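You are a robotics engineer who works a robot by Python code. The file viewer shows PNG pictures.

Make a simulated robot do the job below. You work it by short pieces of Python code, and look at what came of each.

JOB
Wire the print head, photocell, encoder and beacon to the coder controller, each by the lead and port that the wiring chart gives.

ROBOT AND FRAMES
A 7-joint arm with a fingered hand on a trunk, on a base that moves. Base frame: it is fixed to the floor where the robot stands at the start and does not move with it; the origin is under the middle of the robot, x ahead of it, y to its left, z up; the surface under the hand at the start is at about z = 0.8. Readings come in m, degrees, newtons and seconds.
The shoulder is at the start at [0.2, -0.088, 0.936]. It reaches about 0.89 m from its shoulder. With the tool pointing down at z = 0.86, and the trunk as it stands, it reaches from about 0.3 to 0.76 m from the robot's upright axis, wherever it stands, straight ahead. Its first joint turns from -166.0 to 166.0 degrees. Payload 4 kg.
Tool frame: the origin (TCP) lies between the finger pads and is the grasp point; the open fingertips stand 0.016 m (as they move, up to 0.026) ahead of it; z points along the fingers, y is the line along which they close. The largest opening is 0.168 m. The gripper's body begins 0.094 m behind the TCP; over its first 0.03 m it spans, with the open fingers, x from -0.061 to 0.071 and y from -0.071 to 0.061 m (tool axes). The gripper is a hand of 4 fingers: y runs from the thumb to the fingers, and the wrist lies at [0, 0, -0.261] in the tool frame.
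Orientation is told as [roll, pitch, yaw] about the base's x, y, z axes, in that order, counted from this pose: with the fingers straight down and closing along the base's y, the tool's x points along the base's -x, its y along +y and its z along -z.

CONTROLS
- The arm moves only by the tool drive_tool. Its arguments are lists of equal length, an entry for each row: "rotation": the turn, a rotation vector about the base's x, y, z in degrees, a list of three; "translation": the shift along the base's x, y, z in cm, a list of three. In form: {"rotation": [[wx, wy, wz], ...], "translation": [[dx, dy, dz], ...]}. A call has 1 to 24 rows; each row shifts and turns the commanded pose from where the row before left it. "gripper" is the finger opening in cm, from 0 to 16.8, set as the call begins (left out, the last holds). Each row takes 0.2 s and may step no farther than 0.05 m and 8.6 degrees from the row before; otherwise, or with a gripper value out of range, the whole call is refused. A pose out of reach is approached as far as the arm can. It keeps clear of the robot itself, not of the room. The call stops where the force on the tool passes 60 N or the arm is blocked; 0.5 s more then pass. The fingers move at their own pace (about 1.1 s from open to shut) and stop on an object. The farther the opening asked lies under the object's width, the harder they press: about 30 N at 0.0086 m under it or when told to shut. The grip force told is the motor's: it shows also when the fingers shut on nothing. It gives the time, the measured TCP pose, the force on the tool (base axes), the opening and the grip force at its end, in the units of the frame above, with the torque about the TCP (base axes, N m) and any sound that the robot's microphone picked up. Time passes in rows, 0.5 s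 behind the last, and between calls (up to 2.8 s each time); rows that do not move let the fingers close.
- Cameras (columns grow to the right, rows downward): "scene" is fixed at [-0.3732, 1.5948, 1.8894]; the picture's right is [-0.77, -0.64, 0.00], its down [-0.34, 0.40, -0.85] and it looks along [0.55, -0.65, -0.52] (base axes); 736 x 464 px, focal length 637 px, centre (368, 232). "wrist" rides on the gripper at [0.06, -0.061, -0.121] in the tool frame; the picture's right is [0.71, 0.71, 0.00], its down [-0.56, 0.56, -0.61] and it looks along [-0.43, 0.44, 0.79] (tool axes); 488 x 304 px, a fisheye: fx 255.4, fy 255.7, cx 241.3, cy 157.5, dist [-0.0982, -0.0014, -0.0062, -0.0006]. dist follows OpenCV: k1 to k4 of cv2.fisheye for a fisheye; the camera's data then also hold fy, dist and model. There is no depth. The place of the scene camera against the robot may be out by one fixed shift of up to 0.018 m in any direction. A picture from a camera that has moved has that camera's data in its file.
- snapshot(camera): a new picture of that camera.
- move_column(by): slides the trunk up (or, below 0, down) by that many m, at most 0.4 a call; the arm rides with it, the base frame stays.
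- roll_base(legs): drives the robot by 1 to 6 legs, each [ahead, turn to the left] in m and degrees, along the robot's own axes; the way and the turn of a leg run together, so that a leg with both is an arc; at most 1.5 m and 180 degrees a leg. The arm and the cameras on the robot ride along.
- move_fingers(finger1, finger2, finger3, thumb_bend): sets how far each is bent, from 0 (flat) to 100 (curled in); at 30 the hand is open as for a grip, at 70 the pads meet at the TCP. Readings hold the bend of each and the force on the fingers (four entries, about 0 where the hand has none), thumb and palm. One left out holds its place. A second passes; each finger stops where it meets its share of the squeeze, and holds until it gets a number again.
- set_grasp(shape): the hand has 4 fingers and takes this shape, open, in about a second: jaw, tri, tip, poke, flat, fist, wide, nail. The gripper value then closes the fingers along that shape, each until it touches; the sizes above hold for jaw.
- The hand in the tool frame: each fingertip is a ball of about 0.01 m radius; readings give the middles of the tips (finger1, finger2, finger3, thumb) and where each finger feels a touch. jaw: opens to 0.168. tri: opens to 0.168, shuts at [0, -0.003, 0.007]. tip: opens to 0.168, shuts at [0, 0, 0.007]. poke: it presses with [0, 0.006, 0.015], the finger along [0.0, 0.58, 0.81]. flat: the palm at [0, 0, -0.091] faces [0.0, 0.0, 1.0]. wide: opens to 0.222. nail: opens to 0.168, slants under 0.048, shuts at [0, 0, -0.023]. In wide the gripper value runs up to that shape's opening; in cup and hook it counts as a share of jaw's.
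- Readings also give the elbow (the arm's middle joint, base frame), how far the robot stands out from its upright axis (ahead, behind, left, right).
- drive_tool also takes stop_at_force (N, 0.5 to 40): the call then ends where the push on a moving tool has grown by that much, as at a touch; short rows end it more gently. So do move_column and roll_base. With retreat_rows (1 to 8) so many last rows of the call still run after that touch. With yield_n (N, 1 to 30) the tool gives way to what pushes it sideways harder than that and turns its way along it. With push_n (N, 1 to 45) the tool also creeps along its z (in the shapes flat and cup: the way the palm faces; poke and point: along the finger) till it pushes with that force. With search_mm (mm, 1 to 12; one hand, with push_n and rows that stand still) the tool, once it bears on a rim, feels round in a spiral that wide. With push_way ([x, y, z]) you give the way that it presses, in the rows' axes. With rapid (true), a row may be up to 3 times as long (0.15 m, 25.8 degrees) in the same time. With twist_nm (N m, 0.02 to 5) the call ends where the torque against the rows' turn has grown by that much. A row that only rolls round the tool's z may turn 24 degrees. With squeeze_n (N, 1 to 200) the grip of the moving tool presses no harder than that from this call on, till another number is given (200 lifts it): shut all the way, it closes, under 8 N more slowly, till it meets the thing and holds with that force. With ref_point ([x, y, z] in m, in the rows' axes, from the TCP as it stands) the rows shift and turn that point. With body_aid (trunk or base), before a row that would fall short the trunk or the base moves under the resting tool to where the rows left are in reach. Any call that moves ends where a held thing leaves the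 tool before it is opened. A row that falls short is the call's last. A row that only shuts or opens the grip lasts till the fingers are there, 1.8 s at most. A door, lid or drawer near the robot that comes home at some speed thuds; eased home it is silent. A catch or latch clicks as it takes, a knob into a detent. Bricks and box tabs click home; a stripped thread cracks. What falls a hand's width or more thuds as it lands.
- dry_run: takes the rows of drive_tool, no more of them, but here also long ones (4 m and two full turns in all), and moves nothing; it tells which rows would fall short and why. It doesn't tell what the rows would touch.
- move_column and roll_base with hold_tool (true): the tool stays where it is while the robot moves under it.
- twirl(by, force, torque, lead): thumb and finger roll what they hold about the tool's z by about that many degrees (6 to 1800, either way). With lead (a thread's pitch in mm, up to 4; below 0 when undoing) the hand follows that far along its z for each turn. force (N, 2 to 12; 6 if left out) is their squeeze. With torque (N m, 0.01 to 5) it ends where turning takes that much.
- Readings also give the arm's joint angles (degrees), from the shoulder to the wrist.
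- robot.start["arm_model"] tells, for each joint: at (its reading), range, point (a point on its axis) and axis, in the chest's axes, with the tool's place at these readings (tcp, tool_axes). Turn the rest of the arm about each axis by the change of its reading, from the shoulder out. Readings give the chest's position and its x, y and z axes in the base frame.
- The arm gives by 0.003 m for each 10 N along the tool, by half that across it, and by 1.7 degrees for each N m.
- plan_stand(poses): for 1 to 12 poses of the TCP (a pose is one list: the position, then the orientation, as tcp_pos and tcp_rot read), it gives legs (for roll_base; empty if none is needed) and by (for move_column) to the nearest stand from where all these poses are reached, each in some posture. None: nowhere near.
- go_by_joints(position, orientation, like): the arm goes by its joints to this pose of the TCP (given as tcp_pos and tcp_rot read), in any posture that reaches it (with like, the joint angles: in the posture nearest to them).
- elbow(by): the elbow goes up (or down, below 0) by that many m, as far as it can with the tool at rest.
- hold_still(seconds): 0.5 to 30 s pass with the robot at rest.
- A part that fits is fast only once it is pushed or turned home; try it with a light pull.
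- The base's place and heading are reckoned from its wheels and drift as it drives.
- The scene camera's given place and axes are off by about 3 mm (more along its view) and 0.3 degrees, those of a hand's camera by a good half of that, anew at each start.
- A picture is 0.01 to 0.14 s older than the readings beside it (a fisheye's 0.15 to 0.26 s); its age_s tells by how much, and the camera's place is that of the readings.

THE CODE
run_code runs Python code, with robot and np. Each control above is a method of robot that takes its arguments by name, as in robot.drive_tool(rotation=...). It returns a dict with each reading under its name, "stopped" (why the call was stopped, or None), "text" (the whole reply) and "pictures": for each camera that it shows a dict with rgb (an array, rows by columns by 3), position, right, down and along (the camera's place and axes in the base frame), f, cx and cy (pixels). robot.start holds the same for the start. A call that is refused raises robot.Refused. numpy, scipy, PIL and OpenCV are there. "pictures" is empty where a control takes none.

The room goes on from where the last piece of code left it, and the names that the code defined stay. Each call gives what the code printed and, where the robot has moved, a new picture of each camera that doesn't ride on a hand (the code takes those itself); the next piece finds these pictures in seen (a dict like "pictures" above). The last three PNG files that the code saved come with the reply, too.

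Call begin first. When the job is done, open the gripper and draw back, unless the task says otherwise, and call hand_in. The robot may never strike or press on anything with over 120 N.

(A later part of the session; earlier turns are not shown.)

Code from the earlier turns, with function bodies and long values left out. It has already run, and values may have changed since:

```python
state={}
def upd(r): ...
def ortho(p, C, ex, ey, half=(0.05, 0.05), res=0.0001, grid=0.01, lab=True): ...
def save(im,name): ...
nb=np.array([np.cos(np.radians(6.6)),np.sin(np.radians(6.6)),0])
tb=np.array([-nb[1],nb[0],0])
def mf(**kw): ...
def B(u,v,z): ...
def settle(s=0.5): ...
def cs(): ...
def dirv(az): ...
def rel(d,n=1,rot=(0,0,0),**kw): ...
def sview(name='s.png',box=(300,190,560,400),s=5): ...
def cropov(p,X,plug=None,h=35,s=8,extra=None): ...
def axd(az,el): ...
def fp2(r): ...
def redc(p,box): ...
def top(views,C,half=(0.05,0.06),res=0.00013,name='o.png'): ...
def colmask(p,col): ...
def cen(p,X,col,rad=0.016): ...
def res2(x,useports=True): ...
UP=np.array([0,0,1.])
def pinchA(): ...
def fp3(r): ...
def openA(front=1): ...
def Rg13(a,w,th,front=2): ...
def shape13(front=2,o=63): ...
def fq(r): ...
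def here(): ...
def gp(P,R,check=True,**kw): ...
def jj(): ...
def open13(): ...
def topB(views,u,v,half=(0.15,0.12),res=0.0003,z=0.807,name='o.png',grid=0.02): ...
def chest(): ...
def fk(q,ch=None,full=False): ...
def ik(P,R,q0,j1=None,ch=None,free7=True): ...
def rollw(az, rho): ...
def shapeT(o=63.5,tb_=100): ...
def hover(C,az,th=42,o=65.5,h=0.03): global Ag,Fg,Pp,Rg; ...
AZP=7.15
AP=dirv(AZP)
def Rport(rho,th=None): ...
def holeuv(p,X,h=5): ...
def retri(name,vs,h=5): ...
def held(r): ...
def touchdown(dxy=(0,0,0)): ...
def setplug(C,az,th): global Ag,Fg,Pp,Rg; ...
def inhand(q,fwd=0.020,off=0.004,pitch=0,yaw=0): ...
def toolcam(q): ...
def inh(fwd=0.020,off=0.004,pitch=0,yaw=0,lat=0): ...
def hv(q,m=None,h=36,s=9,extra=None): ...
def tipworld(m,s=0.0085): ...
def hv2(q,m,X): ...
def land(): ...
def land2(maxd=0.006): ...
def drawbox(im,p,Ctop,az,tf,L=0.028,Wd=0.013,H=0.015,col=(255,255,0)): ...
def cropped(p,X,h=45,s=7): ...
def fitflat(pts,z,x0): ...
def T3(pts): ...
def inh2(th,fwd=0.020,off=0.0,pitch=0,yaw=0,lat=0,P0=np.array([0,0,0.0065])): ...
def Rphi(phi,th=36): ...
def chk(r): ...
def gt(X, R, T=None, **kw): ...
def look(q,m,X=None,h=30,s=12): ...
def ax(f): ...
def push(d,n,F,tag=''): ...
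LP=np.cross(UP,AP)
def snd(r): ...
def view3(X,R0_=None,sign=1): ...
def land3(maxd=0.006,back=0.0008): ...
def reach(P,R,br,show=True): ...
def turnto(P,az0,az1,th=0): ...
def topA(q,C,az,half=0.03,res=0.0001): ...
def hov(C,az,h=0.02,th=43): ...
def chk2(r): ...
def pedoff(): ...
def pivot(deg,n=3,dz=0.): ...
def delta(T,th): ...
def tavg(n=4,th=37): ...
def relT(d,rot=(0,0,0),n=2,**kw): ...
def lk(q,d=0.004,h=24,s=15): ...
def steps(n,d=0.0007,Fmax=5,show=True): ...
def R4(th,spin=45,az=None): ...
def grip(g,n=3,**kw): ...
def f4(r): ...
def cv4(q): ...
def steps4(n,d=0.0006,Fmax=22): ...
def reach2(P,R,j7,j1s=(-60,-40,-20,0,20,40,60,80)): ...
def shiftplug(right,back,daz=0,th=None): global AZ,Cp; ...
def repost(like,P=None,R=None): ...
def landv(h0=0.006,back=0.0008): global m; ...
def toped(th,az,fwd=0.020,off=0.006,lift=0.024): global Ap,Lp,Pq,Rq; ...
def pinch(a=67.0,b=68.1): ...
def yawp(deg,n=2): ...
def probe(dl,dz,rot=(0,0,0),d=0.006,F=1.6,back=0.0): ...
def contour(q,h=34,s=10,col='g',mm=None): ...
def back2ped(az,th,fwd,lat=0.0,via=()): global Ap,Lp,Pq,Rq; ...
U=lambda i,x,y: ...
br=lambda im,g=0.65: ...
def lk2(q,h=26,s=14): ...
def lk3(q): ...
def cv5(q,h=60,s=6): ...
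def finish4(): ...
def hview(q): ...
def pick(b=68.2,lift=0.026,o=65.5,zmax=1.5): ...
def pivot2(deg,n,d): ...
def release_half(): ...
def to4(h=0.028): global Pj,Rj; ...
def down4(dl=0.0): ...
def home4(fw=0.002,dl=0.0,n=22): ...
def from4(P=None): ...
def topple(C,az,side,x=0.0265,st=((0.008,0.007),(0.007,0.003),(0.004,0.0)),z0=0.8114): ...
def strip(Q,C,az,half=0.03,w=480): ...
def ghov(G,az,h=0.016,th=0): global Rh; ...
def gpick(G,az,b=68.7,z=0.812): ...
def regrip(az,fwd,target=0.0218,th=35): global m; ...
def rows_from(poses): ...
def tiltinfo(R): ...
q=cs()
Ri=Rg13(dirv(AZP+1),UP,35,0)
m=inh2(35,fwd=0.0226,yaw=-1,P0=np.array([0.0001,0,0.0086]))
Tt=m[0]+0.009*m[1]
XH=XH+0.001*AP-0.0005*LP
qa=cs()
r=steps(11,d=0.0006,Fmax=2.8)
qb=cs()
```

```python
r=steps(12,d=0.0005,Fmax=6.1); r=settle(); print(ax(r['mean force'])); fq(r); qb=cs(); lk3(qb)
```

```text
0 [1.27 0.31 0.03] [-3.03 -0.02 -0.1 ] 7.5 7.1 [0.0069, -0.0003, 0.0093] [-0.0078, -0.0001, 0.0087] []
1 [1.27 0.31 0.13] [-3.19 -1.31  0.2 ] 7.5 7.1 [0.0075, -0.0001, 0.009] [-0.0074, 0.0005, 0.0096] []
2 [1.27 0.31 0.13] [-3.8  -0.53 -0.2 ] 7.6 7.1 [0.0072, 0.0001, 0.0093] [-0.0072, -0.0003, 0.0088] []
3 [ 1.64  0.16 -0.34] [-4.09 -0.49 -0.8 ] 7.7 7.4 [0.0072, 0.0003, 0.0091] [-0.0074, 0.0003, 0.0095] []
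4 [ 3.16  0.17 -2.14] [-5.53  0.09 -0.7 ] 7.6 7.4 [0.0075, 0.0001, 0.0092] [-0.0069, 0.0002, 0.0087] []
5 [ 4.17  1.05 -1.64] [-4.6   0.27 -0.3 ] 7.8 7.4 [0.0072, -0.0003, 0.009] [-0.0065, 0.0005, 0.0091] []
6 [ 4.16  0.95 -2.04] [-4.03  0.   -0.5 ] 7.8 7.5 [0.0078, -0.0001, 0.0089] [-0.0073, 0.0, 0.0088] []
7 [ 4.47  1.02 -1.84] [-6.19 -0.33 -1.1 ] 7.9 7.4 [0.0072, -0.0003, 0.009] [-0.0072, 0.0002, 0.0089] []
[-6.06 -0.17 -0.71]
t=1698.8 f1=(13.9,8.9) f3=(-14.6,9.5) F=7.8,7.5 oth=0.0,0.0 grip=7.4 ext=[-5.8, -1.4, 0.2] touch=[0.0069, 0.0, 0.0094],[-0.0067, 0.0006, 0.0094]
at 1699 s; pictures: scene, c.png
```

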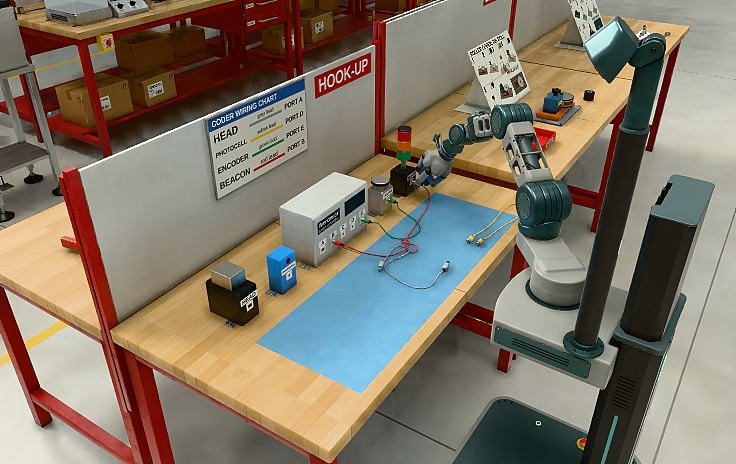

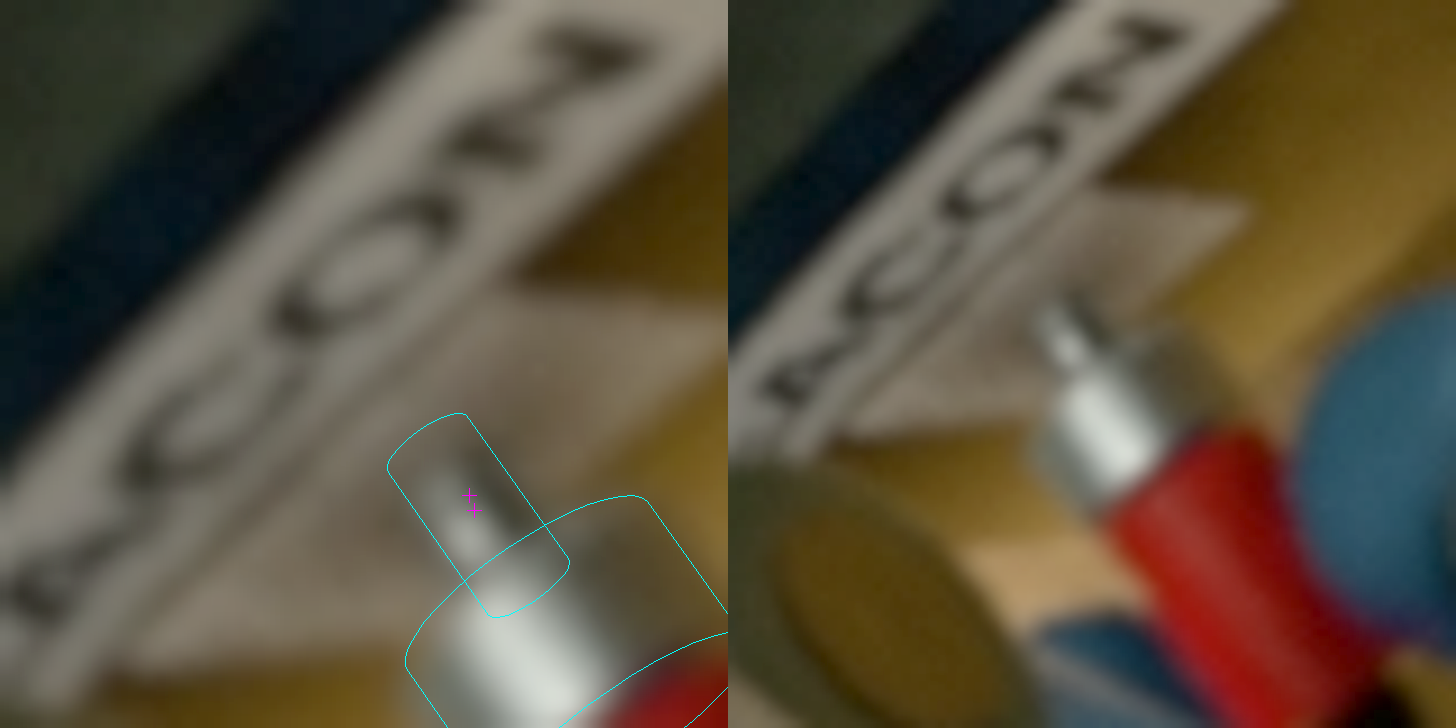

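```python
r=steps(3,d=0.0005,Fmax=6.7); r=settle(); print(ax(r['mean force'])); fq(r)
qb=release_half()
save(br(cropov(qb,XH-0.015*AP,None,h=40,s=9),0.8),'o.png')
q=to4()
save(np.hstack([br(cropov(qb,XH-0.015*AP,None,h=40,s=9),0.8),cv5(q)]),'c.png')
```

```text
0 [ 4.46  0.95 -1.8 ] [-5.85 -0.07 -0.8 ] 7.8 7.5 [0.0067, 0.0001, 0.0089] [-0.0064, 0.0005, 0.0084] []
1 [ 4.64  0.02 -0.8 ] [-6.98 -1.04 -1.1 ] 8.1 7.8 [0.0067, -0.0003, 0.0089] [-0.0071, 0.0004, 0.009] []
[-7.25  0.   -0.23]
t=1700.1 f1=(13.9,8.9) f3=(-14.6,9.5) F=8.1,7.9 oth=0.0,0.0 grip=8.2 ext=[-7.1, -1.0, 0.0] touch=[0.0071, 0.0001, 0.0084],[-0.0069, 0.0003, 0.0097] 
[-6.19 -0.33 -0.2 ]
t=1701.5 f1=(26.0,7.4) f3=(-25.8,7.1) F=0.0,0.0 oth=0.0,0.0 grip=0.0 ext=[0.2, 0.5, 0.5] touch=None,None 
J [74.9, -24.1, 46.3, 103.7, -55.4, -23.0, 87.4] elbow [0.304, -0.0151, 1.2196] pinchB [ 0.7055 -0.1303  0.95  ]
t 1720.2 w 0.0359 g 0.1 F [0.0, 0.0, 0.0, 0.1, 0.0, 0.0] ext [0.23 0.47 0.18] tips [[27, -1, 6], [0, 27, 6], [-27, 0, 6], [0, -29, 7]] touch [] 
J [68.2, -20.5, 62.4, 89.6, -53.8, -26.3, 87.5] elbow [0.3536, -0.0187, 1.156] pinchB [ 0.7558 -0.1298  0.8777]
at 1720 s; pictures: scene, o.png, c.png
```

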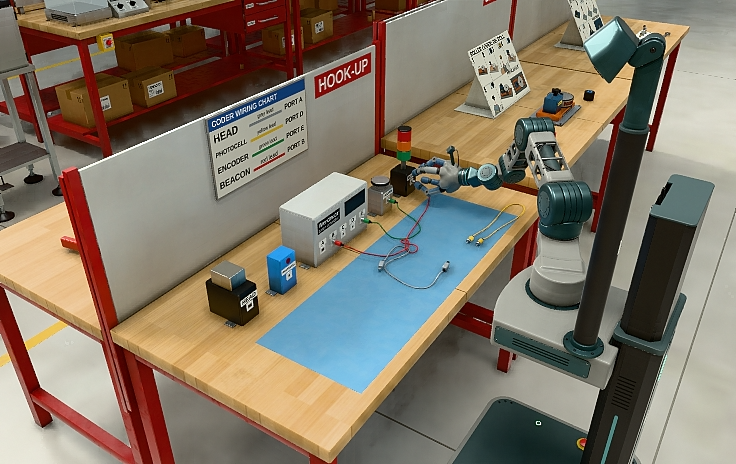

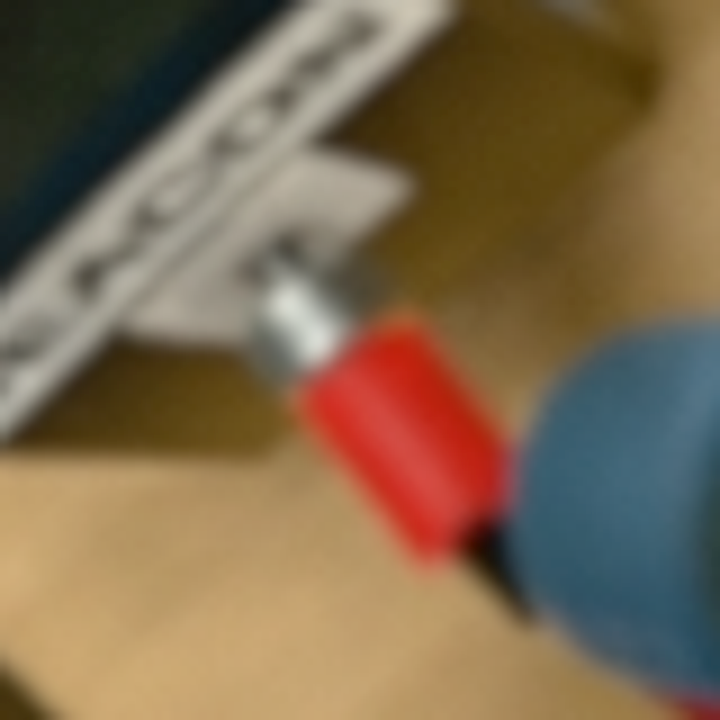

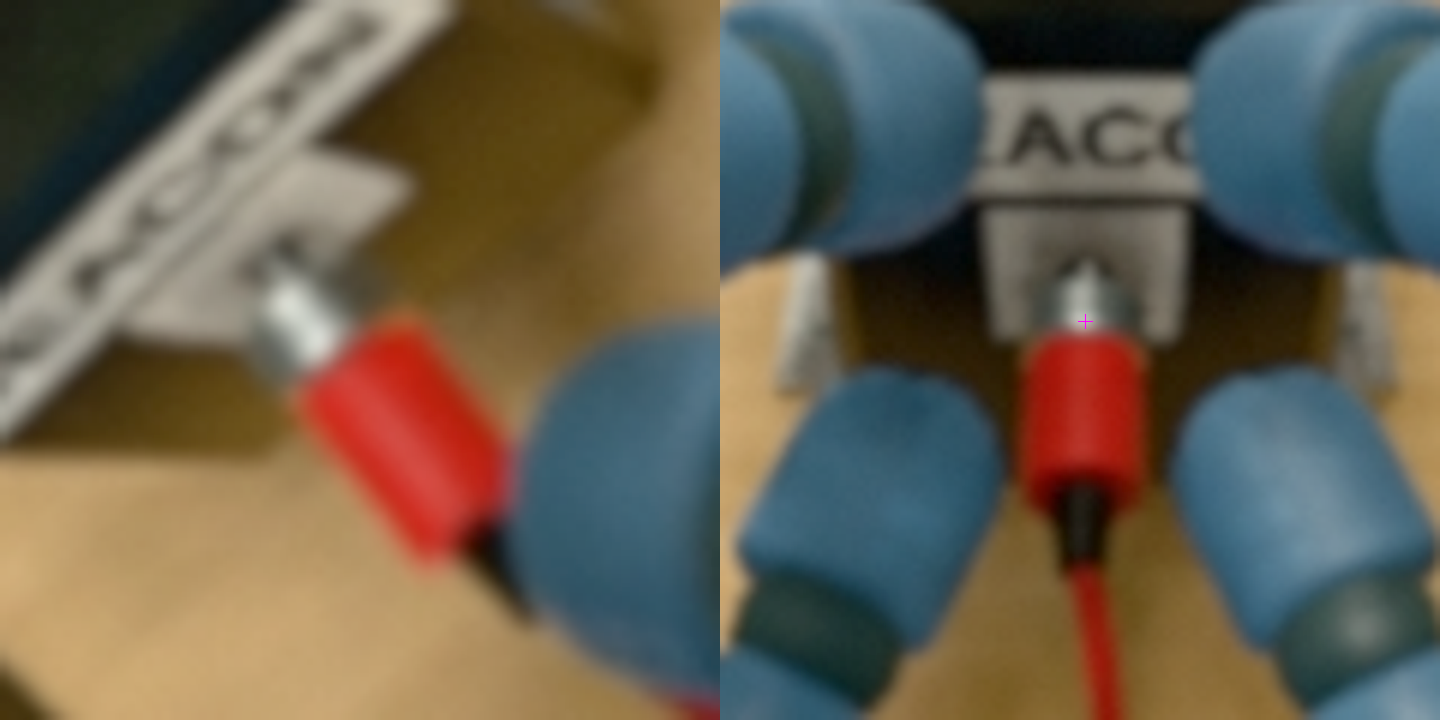

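```python
down4(0.3)
```

```text
t 1722.8 w 0.0359 g 0.0 F [0.0, 0.1, 0.0, 0.0, 0.0, 0.1] ext [-0.34 -0.26  0.8 ] tips [[27, -1, 6], [0, 27, 6], [-27, 0, 6], [0, -29, 7]] touch [] 
t 1724.3 w 0.0359 g 0.0 F [0.1, 0.0, 0.1, 0.0, 0.0, 0.0] ext [ 0.31  0.06 -0.1 ] tips [[27, -1, 6], [0, 27, 6], [-27, 0, 6], [0, -29, 7]] touch [] 
[0.1  0.74 0.96]
J [67.9, -19.8, 67.5, 86.5, -54.9, -27.3, 85.4] elbow [0.3605, -0.0261, 1.1304] pinchB [ 0.7561 -0.1288  0.85  ]
at 1725 s; pictures: scene, c.png
```

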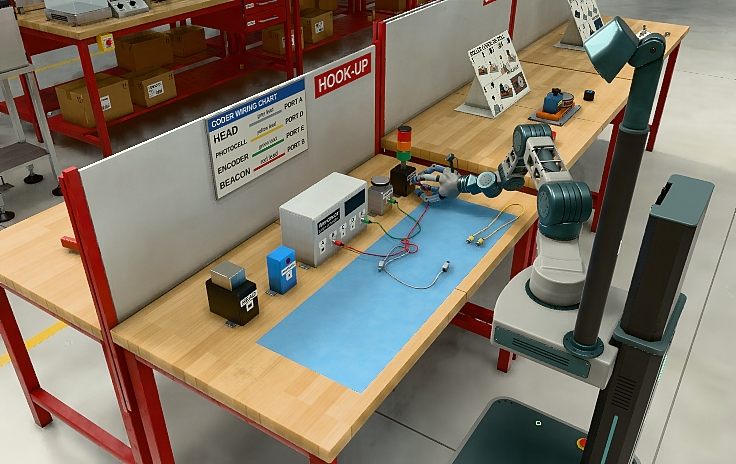

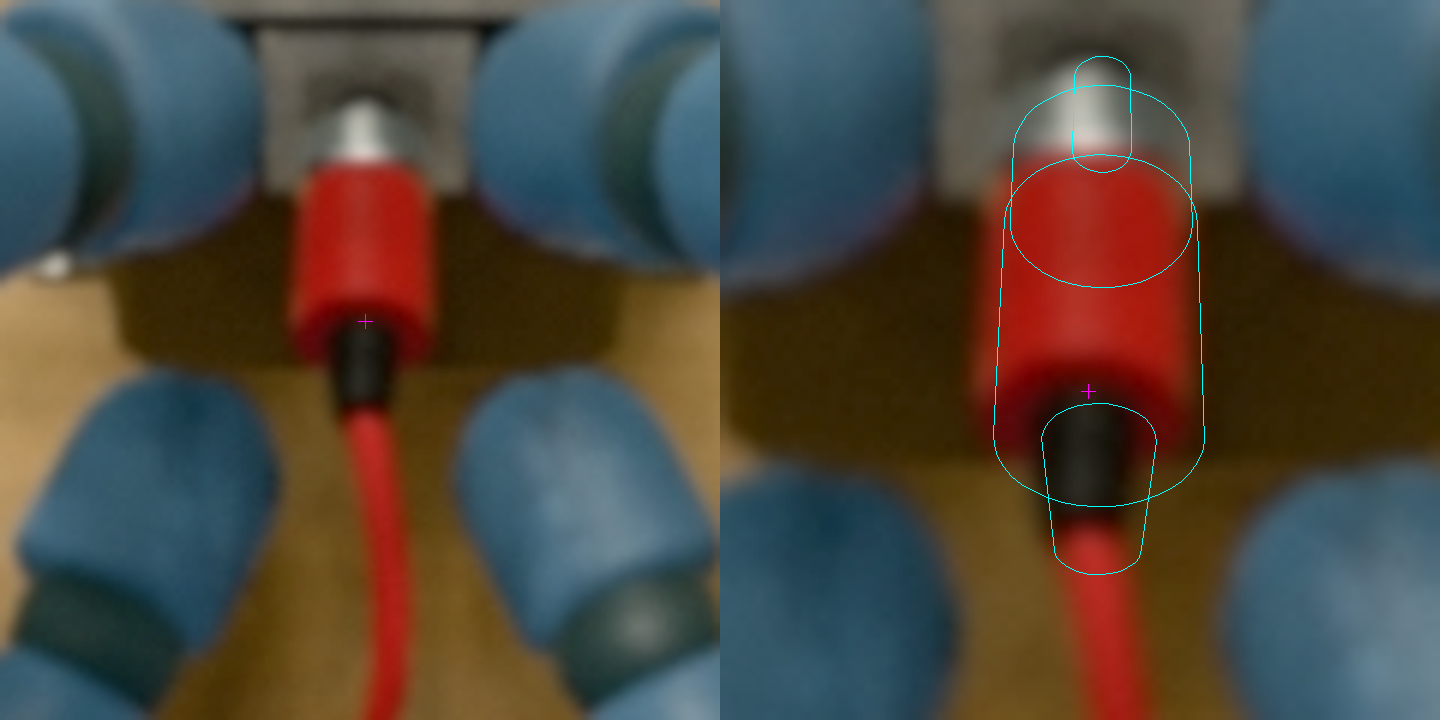

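```python
r=rel([0,0,-0.0006],n=1)
if home4(fw=0.0015,dl=0.3): finish4()
p=sview('s.png',box=(330,150,510,310),s=6)
```

```text
t 1727.1 w 0.0125 g 17.0 F [13.2, 13.6, 13.1, 0.0, 15.4, 0.0] ext [ 0.03 -0.24  0.22] tips [[14, 0, 6], [0, 14, 6], [-14, 0, 5], [0, -12, 6]] touch [[7, 0, 7], [0, 7, 5], [-6, 0, 3], [1, -6, 8]] 
t 1727.6 w 0.0126 g 15.6 F [13.3, 14.1, 13.0, 0.0, 15.8, 0.0] ext [0.82 0.16 1.89] tips [[14, 0, 6], [0, 14, 6], [-14, 0, 5], [0, -12, 6]] touch [[7, 0, 6], [0, 7, 5], [-7, 1, 4], [0, -7, 8]] 
0 [-28.19  -0.1   -0.53] [1.18 0.56 1.7 ] [13.4, 14.0, 13.0, 0.1, 15.8, 0.0] []
1 [-28.1   -0.21  -0.53] [ 0.14 -0.52  2.  ] [13.4, 14.3, 13.2, 0.0, 16.0, 0.0] []
2 [-27.94  -0.53  -0.23] [-3.24  0.71  1.2 ] [13.4, 14.6, 13.6, 0.1, 16.8, 0.0] []
3 [-27.94  -0.53  -0.13] [-3.61  0.15  0.8 ] [13.7, 14.4, 13.5, 0.0, 16.4, 0.1] []
4 [-27.94  -0.53  -0.43] [-4.39  0.35  2.4 ] [14.1, 14.5, 13.8, 0.0, 17.0, 0.0] []
5 [-27.83  -0.45  -0.62] [-6.56  1.53  2.7 ] [14.6, 14.7, 13.7, 0.0, 17.3, 0.0] []
6 [-27.82  -0.44  -0.61] [-5.37  0.57  2.  ] [14.6, 14.8, 13.7, 0.0, 17.4, 0.0] []
7 [-27.98  -0.01   1.07] [-7.33  1.83  2.6 ] [14.3, 14.8, 14.0, 0.1, 17.7, 0.1] []
8 [-27.57   0.04   0.87] [-9.22  0.45  2.9 ] [14.8, 15.0, 14.0, 0.1, 18.2, 0.0] []
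9 [-27.07  -0.03  -0.93] [-10.88   1.67   3.7 ] [15.0, 15.3, 14.1, 0.1, 18.4, 0.0] []
10 [-26.29  -0.23  -0.23] [-10.69   1.54   1.  ] [14.6, 15.4, 14.2, 0.0, 18.1, 0.1] []
11 [-26.18  -0.14  -0.53] [-10.28   1.59   2.2 ] [14.9, 15.4, 14.2, 0.0, 18.6, 0.1] []
12 [-23.39  -0.38   0.58] [-8.35  1.75  2.  ] [15.0, 15.3, 14.1, 0.1, 18.1, 0.1] []
13 [-23.1    0.27  -0.12] [-8.67  1.59  2.2 ] [15.1, 15.2, 14.2, 0.0, 18.1, 0.1] ['heard: snap']
0 [-23.01   0.16  -0.12] [-10.25   0.28   2.9 ] [14.9, 15.3, 13.8, 0.0, 18.2, 0.0] []
1 [-22.9    0.26  -0.23] [-9.17  2.46  3.1 ] [14.6, 15.3, 13.4, 0.1, 17.9, 0.0] []
2 [-21.38   0.37   0.77] [-10.83   2.06   2.9 ] [15.0, 15.3, 13.2, 0.0, 17.9, 0.1] []
3 [-21.29   0.25   0.76] [-12.23   2.14   3.  ] [15.1, 15.5, 13.6, 0.0, 18.6, 0.0] []
4 [-21.29   0.25   0.86] [-12.54   1.27   3.3 ] [15.1, 15.5, 13.6, 0.1, 18.6, 0.0] []
5 [-21.2    0.24   0.86] [-14.34   3.01   3.  ] [15.6, 15.8, 13.8, 0.0, 18.9, 0.0] []
6 [-21.2    0.24   0.86] [-13.61   2.41   1.8 ] [15.5, 15.7, 13.9, 0.0, 18.5, 0.0] []
7 [-21.     0.25   0.77] [-15.45   2.95   2.  ] [15.3, 16.2, 14.5, 0.1, 19.8, 0.0] []
8 [-20.89   0.3    0.76] [-16.89   3.53   2.4 ] [15.9, 16.3, 15.4, 0.0, 20.1, 0.0] []
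pull [-21.44   0.67   0.68] [-0.31  0.74  2.6 ] ["joints allow a turn about the tool's z of: [90.0, -290.0]"]
pull [-21.61   0.89   0.87] [ 1.22 -0.76  0.7 ] ["joints allow a turn about the tool's z of: [90.0, -290.0]"]
pull [-21.71   0.92   0.79] [1.75 0.28 3.  ] ["joints allow a turn about the tool's z of: [90.0, -290.0]"]
pull [-23.62   0.16   1.18] [ 3.24 -1.51  1.7 ] ["joints allow a turn about the tool's z of: [90.0, -290.0]"]
mean [ 3.33 -1.61  1.78]
t 1744.8 w 0.0379 g 0.0 F [0.0, 0.1, 0.1, 0.0, 0.0, 0.0] ext [0.33 0.1  0.6 ] tips [[27, 0, 7], [0, 27, 6], [-27, 1, 6], [0, -27, 6]] touch [] 
t 1748.5 w 0.0377 g 0.1 F [0.0, 0.0, 0.0, 0.1, 0.1, 0.0] ext [-0.71 -0.01  0.8 ] tips [[27, 0, 7], [0, 27, 6], [-27, 1, 6], [0, -27, 6]] touch []
at 1749 s; pictures: scene, c.png, s.png
```

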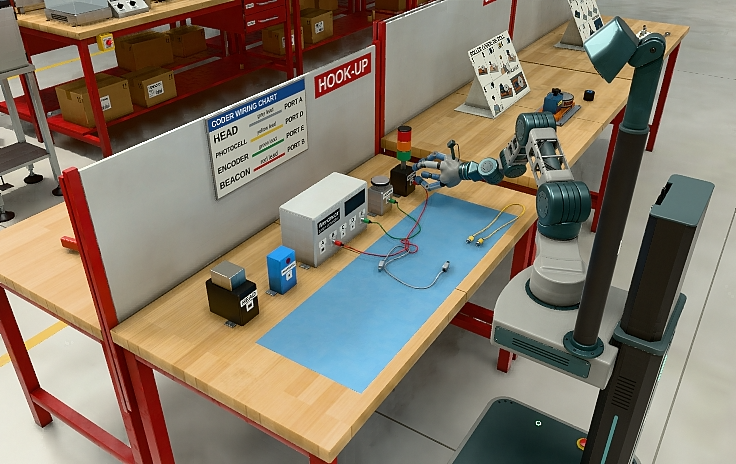

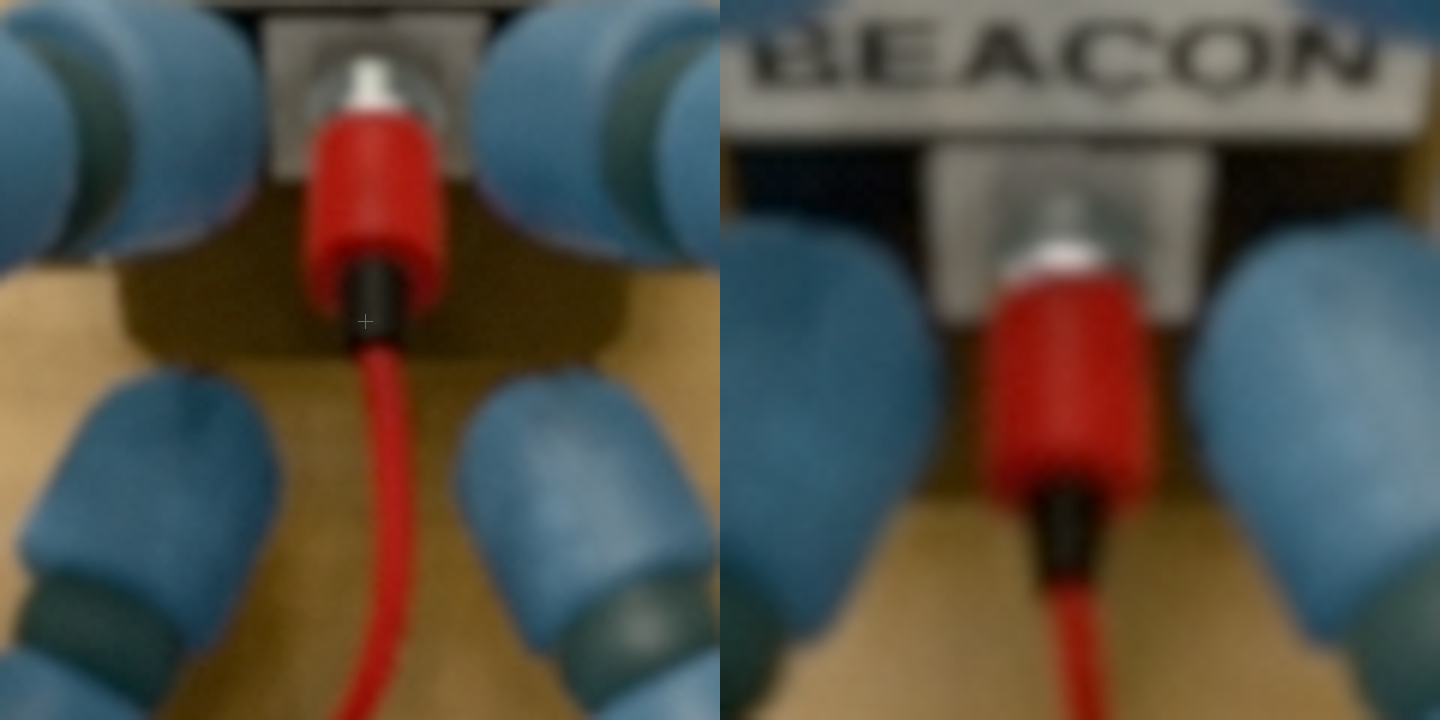

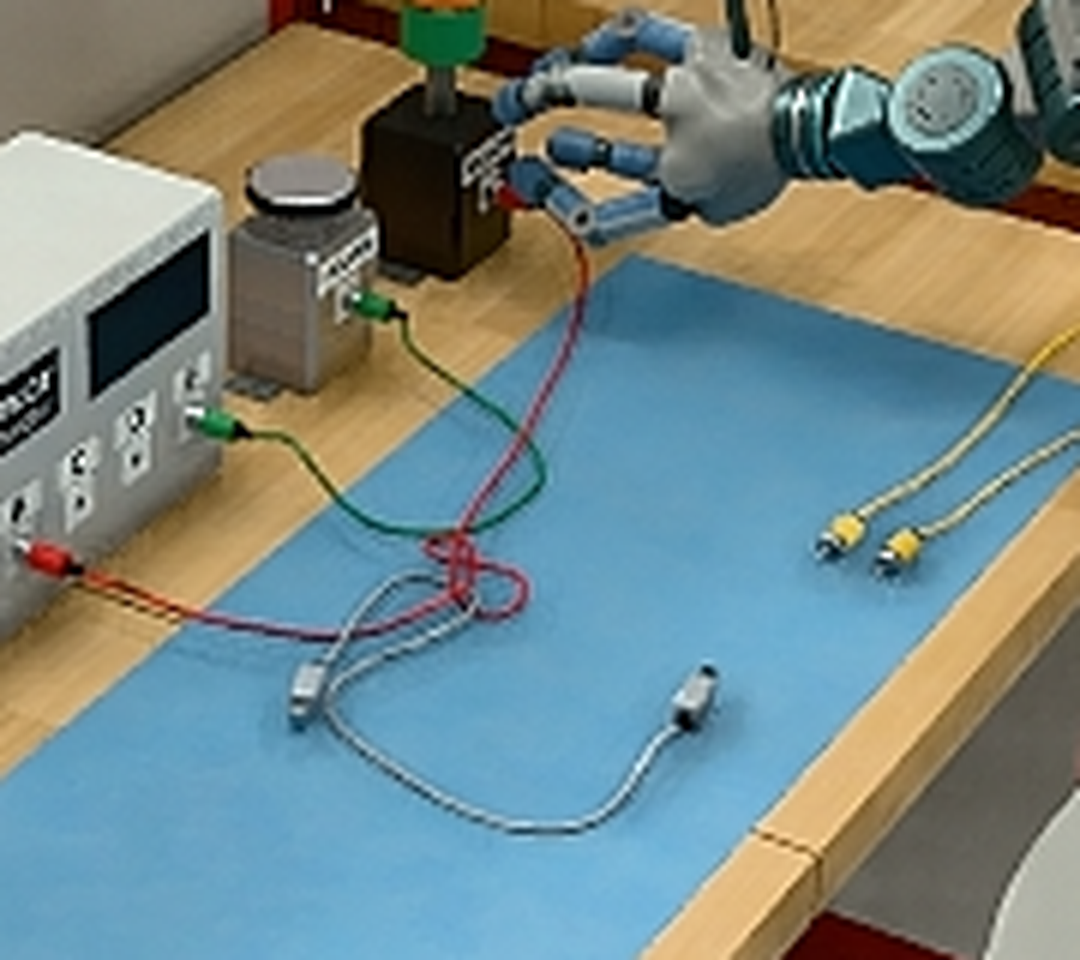

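```python
from4()
gp(B(0.62,-0.08,0.98),Rg13(dirv(AZP+25),UP,30,0),rstep=7); jj()
r=grip(3.6,squeeze_n=200); shapeT(55)
gp(B(0.58,0.05,0.92),Rg13(dirv(70),UP,0,0),rstep=8)
W=B(0.605,0.185,0.808); ims=[]; WV=[]
for a in (110,200,290):
    R_=Rg13(dirv(a),UP,0,0)
    gp(W+[0,0,0.08]-0.02*dirv(a-45),R_,rstep=8); gp(W+[0,0,0.05]-0.02*dirv(a-45),R_,step=0.015); settle(); q=cs(); WV.append(q); jj()
    ims.append(br(ortho(q,W,-tb,-nb,half=(0.06,0.055),res=0.00017,grid=0.02),0.8)); rel([0,0,0.03],n=2)
ims.append(ims[0]*0)
save(np.vstack([np.hstack(ims[:2]),np.hstack(ims[2:])]),'c.png')
```

```text
J [62.6, -13.3, 25.1, 88.6, -45.8, 47.9, 144.7] elbow [0.2852, 0.0548, 1.2873] pinchB [ 0.6195 -0.0799  0.9809]
[55.0, 100.0, 55.0, 99.0] [0.0, 0.0, 0.0, 0.1, 0.1, 0.1] [[0.0414, 0.0009, 0.0073], [0.0005, -0.0189, -0.0552], [-0.0408, 0.0001, 0.0072], [-0.0008, 0.0209, -0.0216]] 0.0396 0.0
J [48.2, -50.1, 21.5, 111.7, -0.5, 46.7, 79.3] elbow [0.3392, 0.1994, 1.2947] pinchB [0.5953 0.169  0.8577]
J [52.3, -56.3, 28.4, 100.9, -0.1, 50.8, -9.3] elbow [0.3579, 0.1993, 1.2782] pinchB [0.6219 0.1752 0.8572]
J [55.7, -64.5, 28.9, 99.5, 0.3, 51.4, -94.6] elbow [0.3489, 0.2078, 1.2778] pinchB [0.615  0.2005 0.8587]
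at 1777 s; pictures: scene, c.png
```

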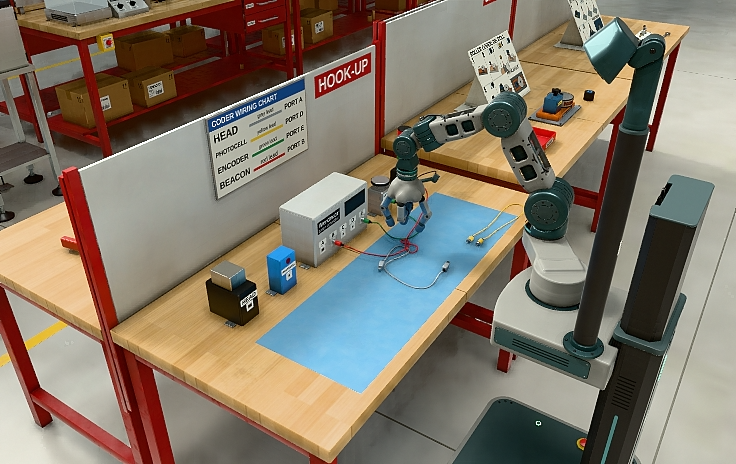

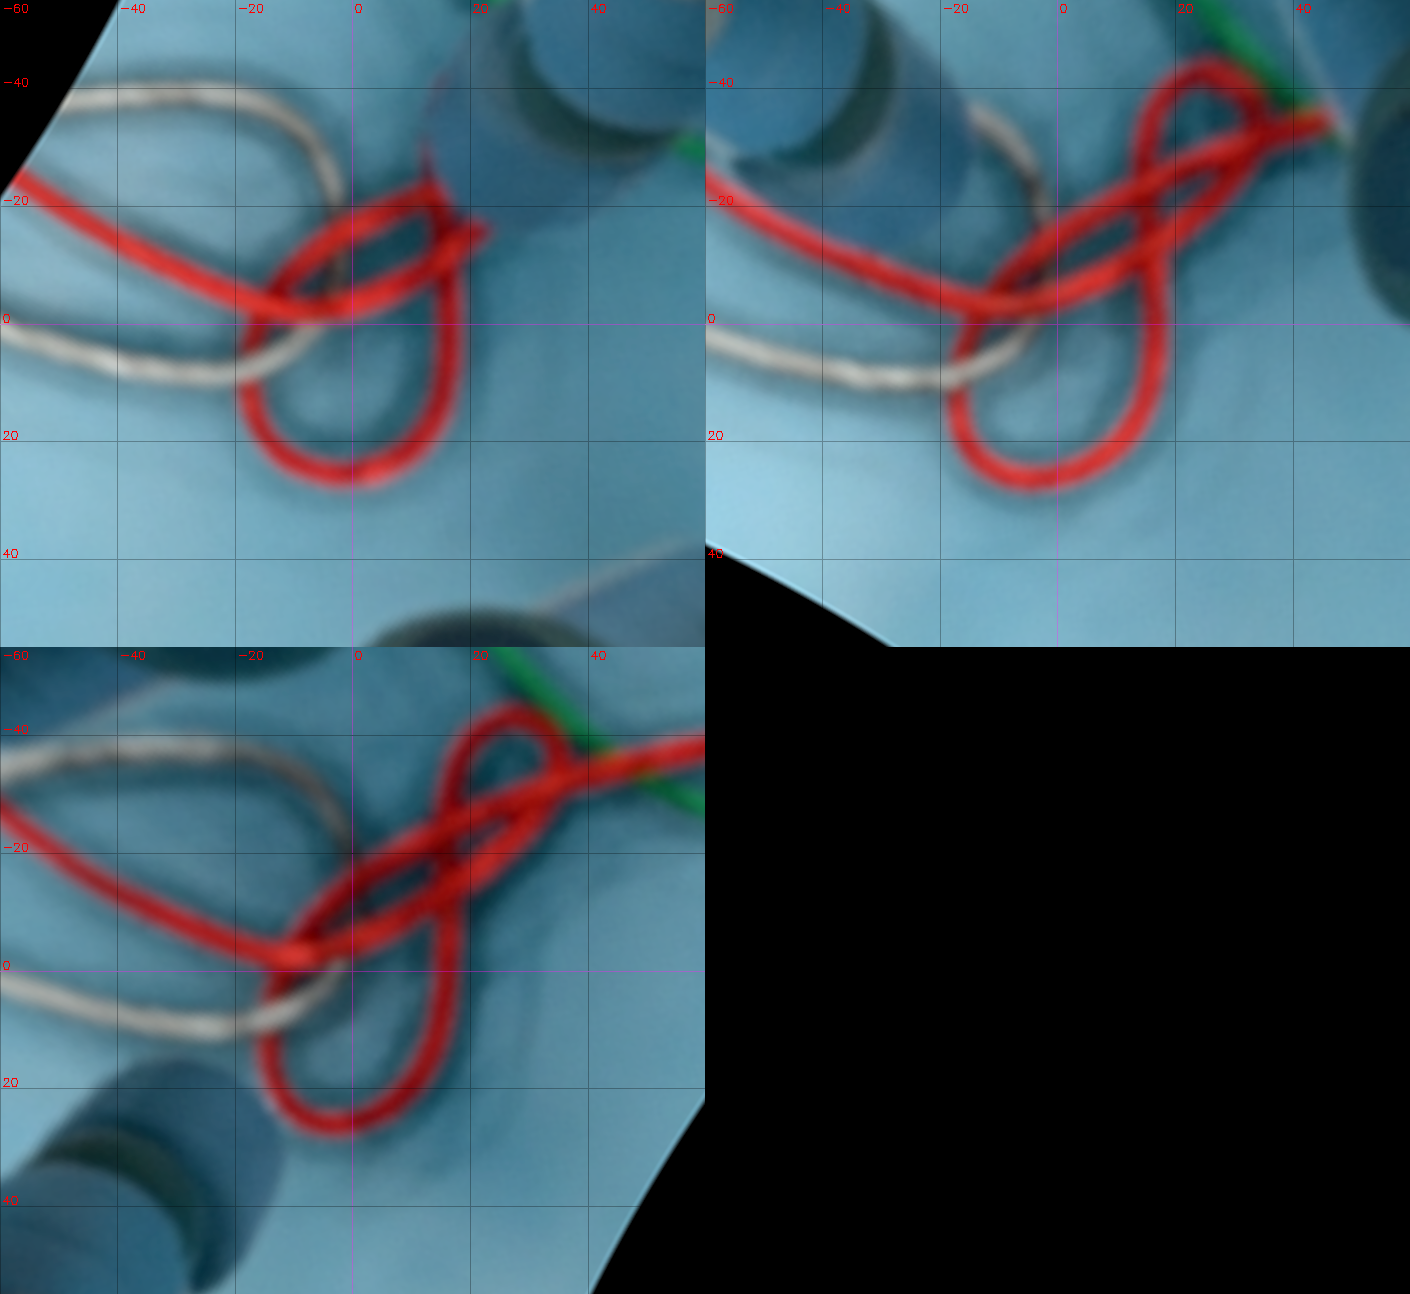

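```python
mf(finger1=64,finger3=64)
gp(B(0.59,0.30,0.89),Rg13(dirv(290),UP,0,0),rstep=8); settle(); q1=cs()
gp(B(0.61,0.34,0.88),Rg13(dirv(290),UP,0,0),rstep=8); settle(); q2=cs()
topB([q1,q2],0.60,0.31,half=(0.08,0.09),res=0.00023,z=0.8165,grid=0.02); p=sview('s.png',box=(330,200,470,310),s=8)
```

```text
at 1781 s; pictures: scene, o.png, s.png
```

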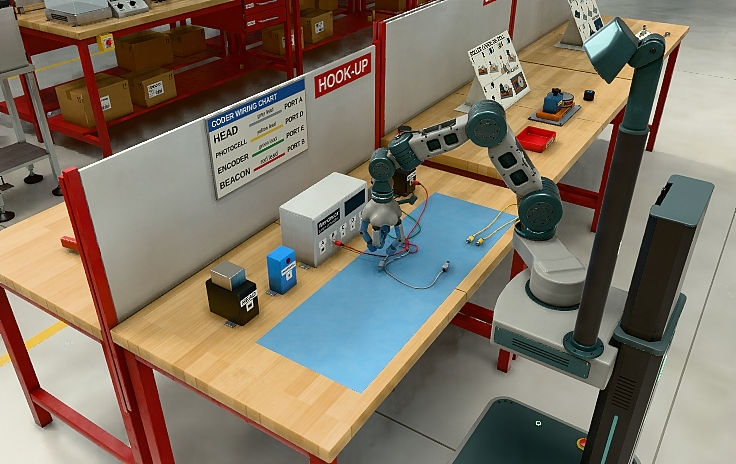

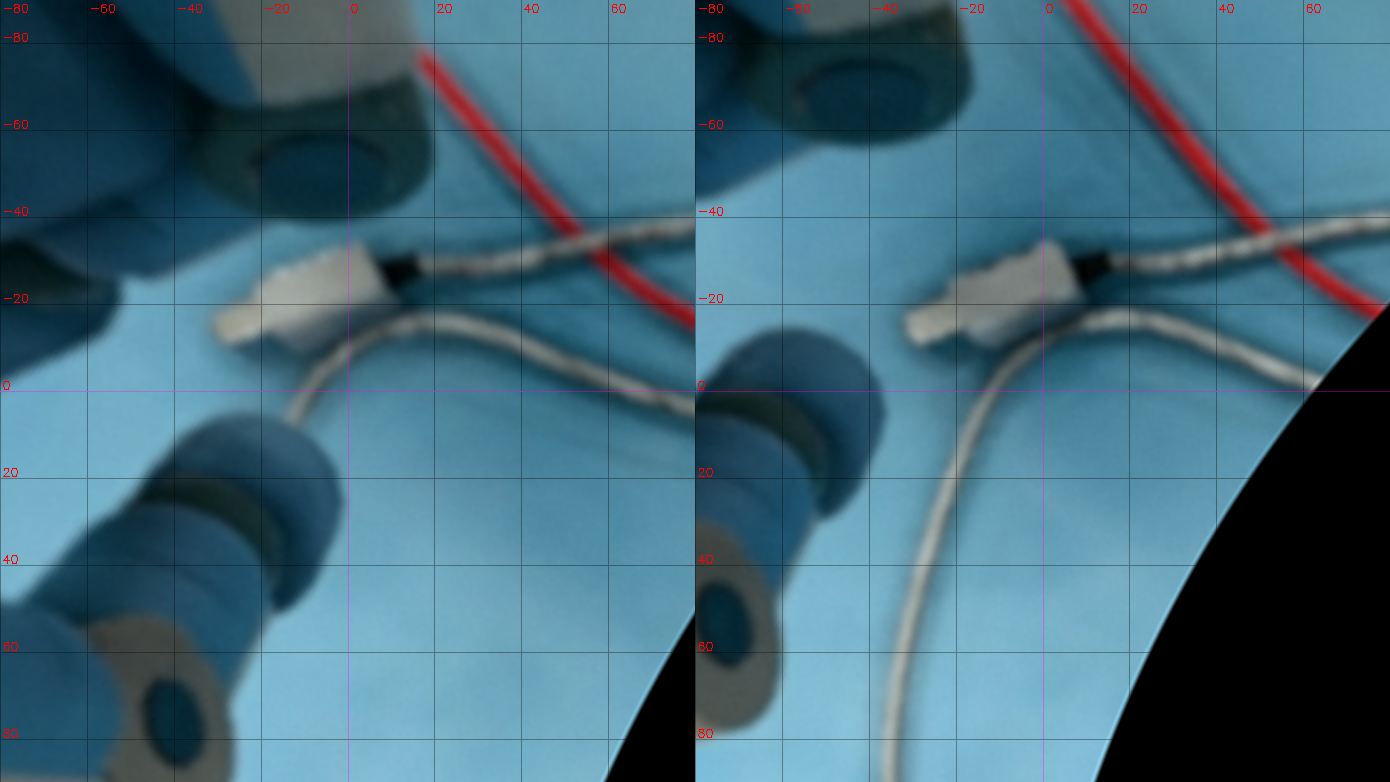

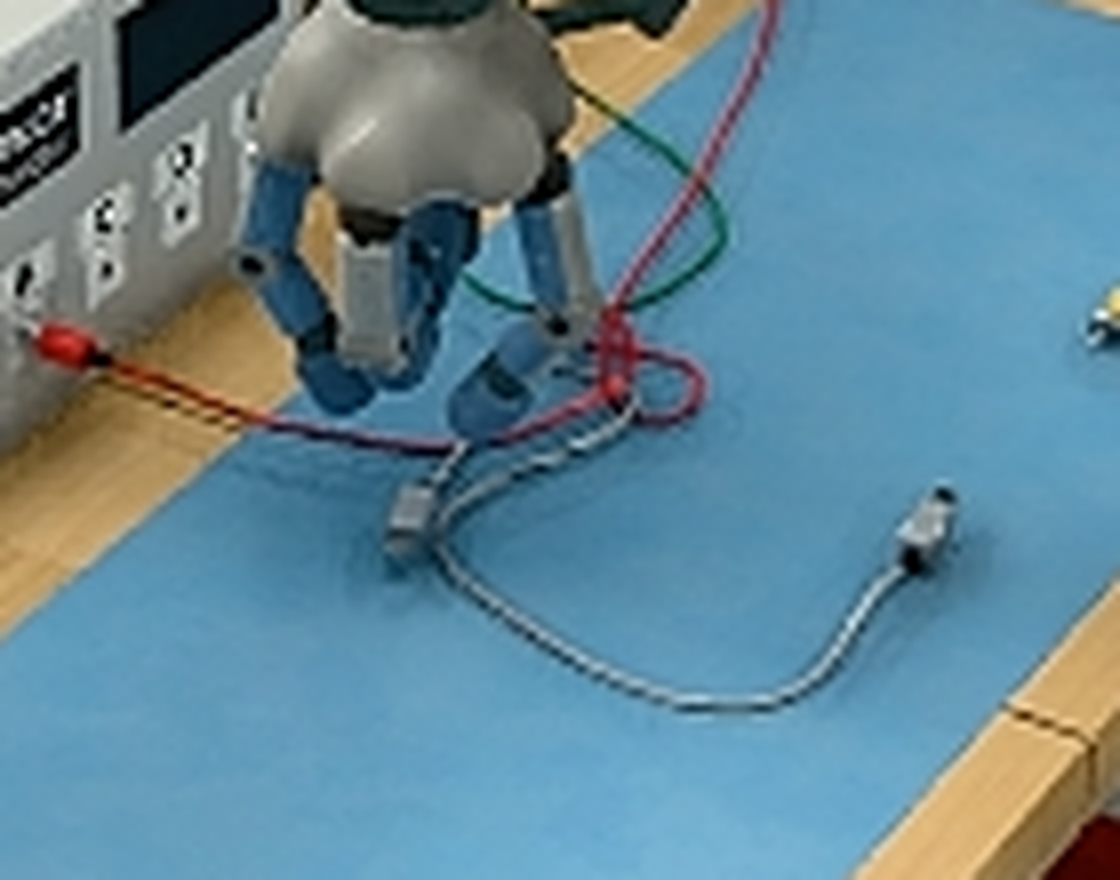

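```python
G1=B(0.624,0.316,0.8165); mf(finger1=66,finger3=66)
q=ghov(G1+0.007*dirv(120),300,0.012)
```

```text
J [46.2, -69.8, 35.0, 96.5, 0.4, 48.5, -90.3] elbow [0.3722, 0.275, 1.2576] pinchB [0.6194 0.3229 0.8275]
at 1784 s; pictures: scene, c.png
```

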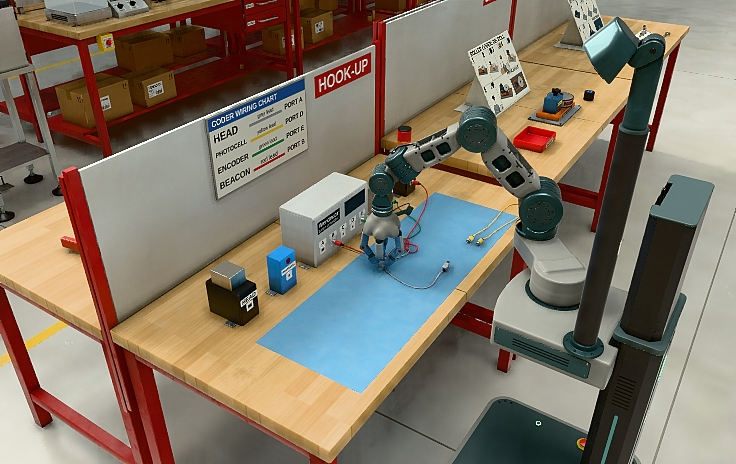

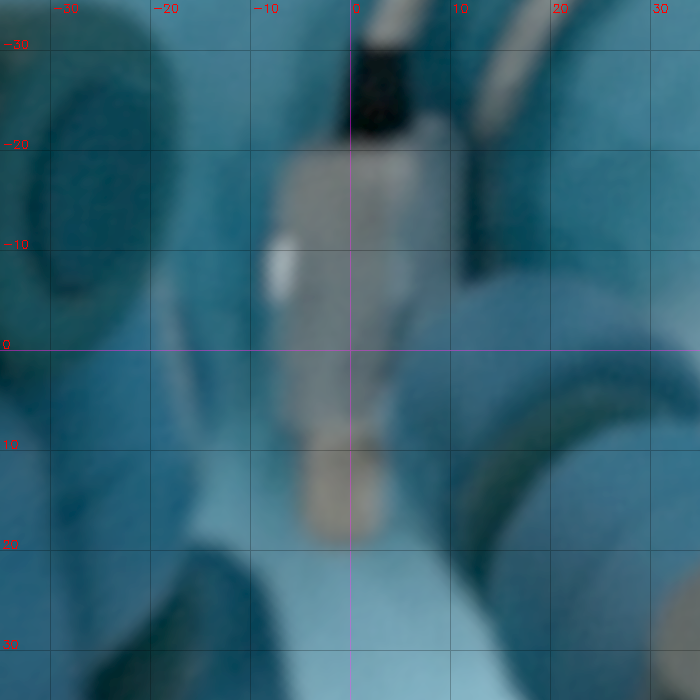

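```python
import inspect
q=robot.snapshot(camera='wrist')['pictures']['wrist']
from PIL import Image
Image.fromarray(q['rgb']).resize((976*1,608*1),Image.LANCZOS).save('w.png')
sc=robot.snapshot(camera='scene')['pictures']['scene']
Image.fromarray(sc['rgb']).resize((1472,928),Image.LANCZOS).save('sc.png')
```

```text
at 1784 s; pictures: w.png, sc.png
```

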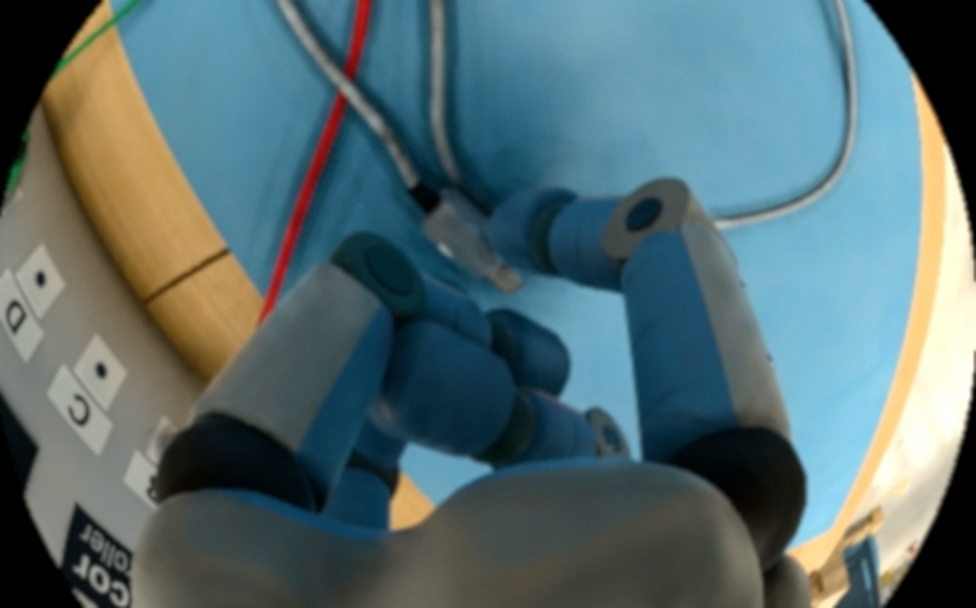

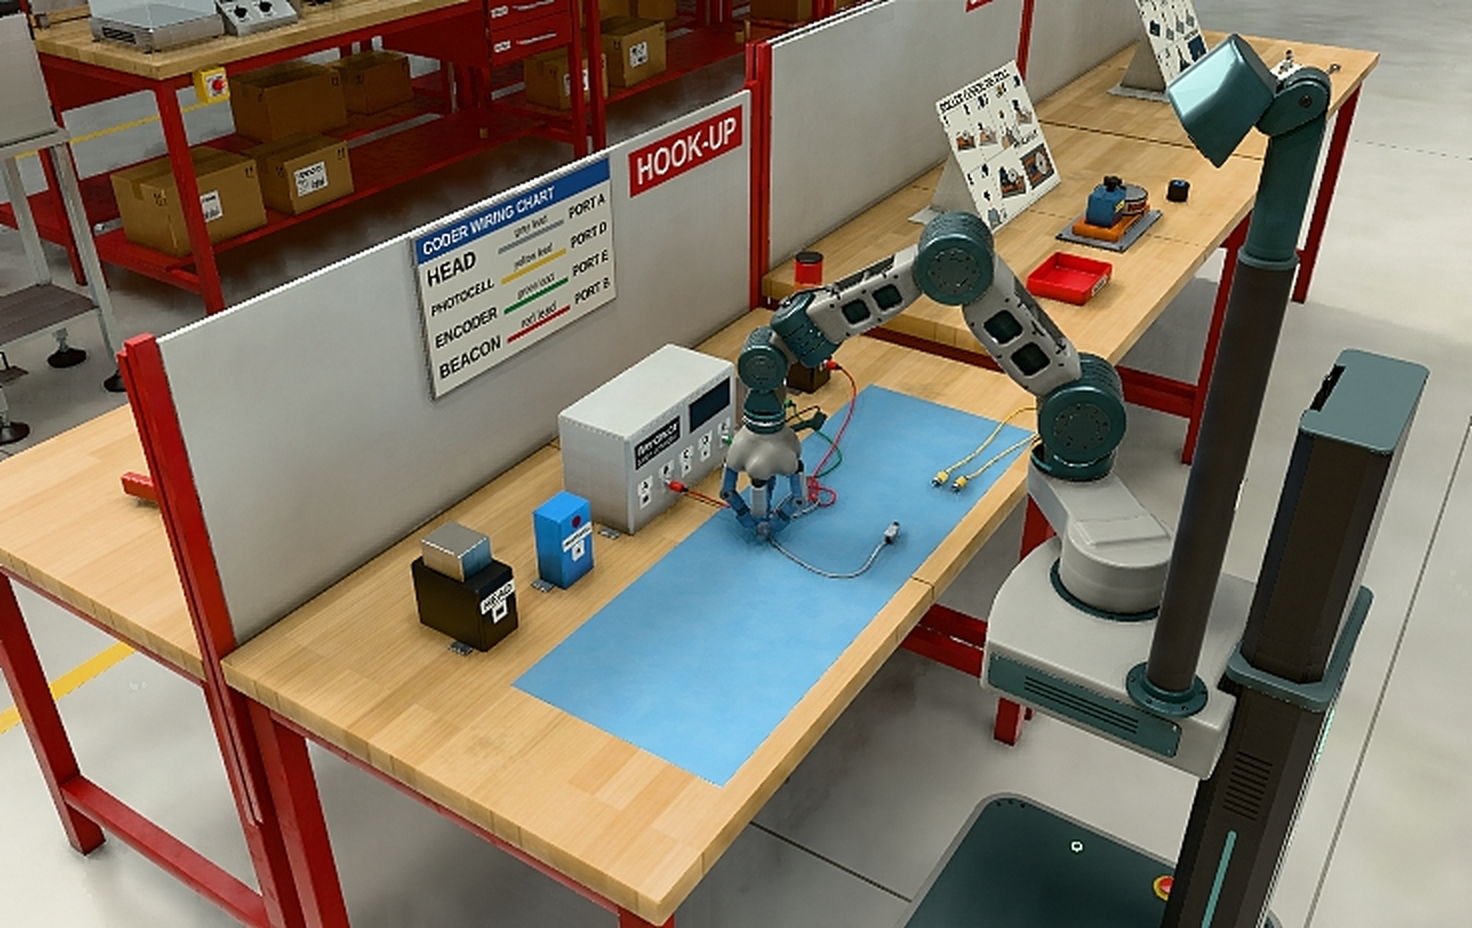

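```python
Rh=Rg13(dirv(300),UP,0,0)
gp(B(0.62,0.30,0.87),Rh); settle(); qa=cs()
gp(B(0.62,0.24,0.86),Rh); settle(); qb=cs(); jj()
topB([qa,qb],0.60,0.22,half=(0.13,0.13),res=0.0003,z=0.803,name='o.png')
sview('s.png',box=(320,170,520,320),s=7)
```

```text
J [52.3, -65.9, 29.3, 98.8, 0.3, 51.8, -100.2] elbow [0.3548, 0.2283, 1.2759] pinchB [0.6202 0.2404 0.8586]
at 1787 s; pictures: scene, o.png, s.png
```

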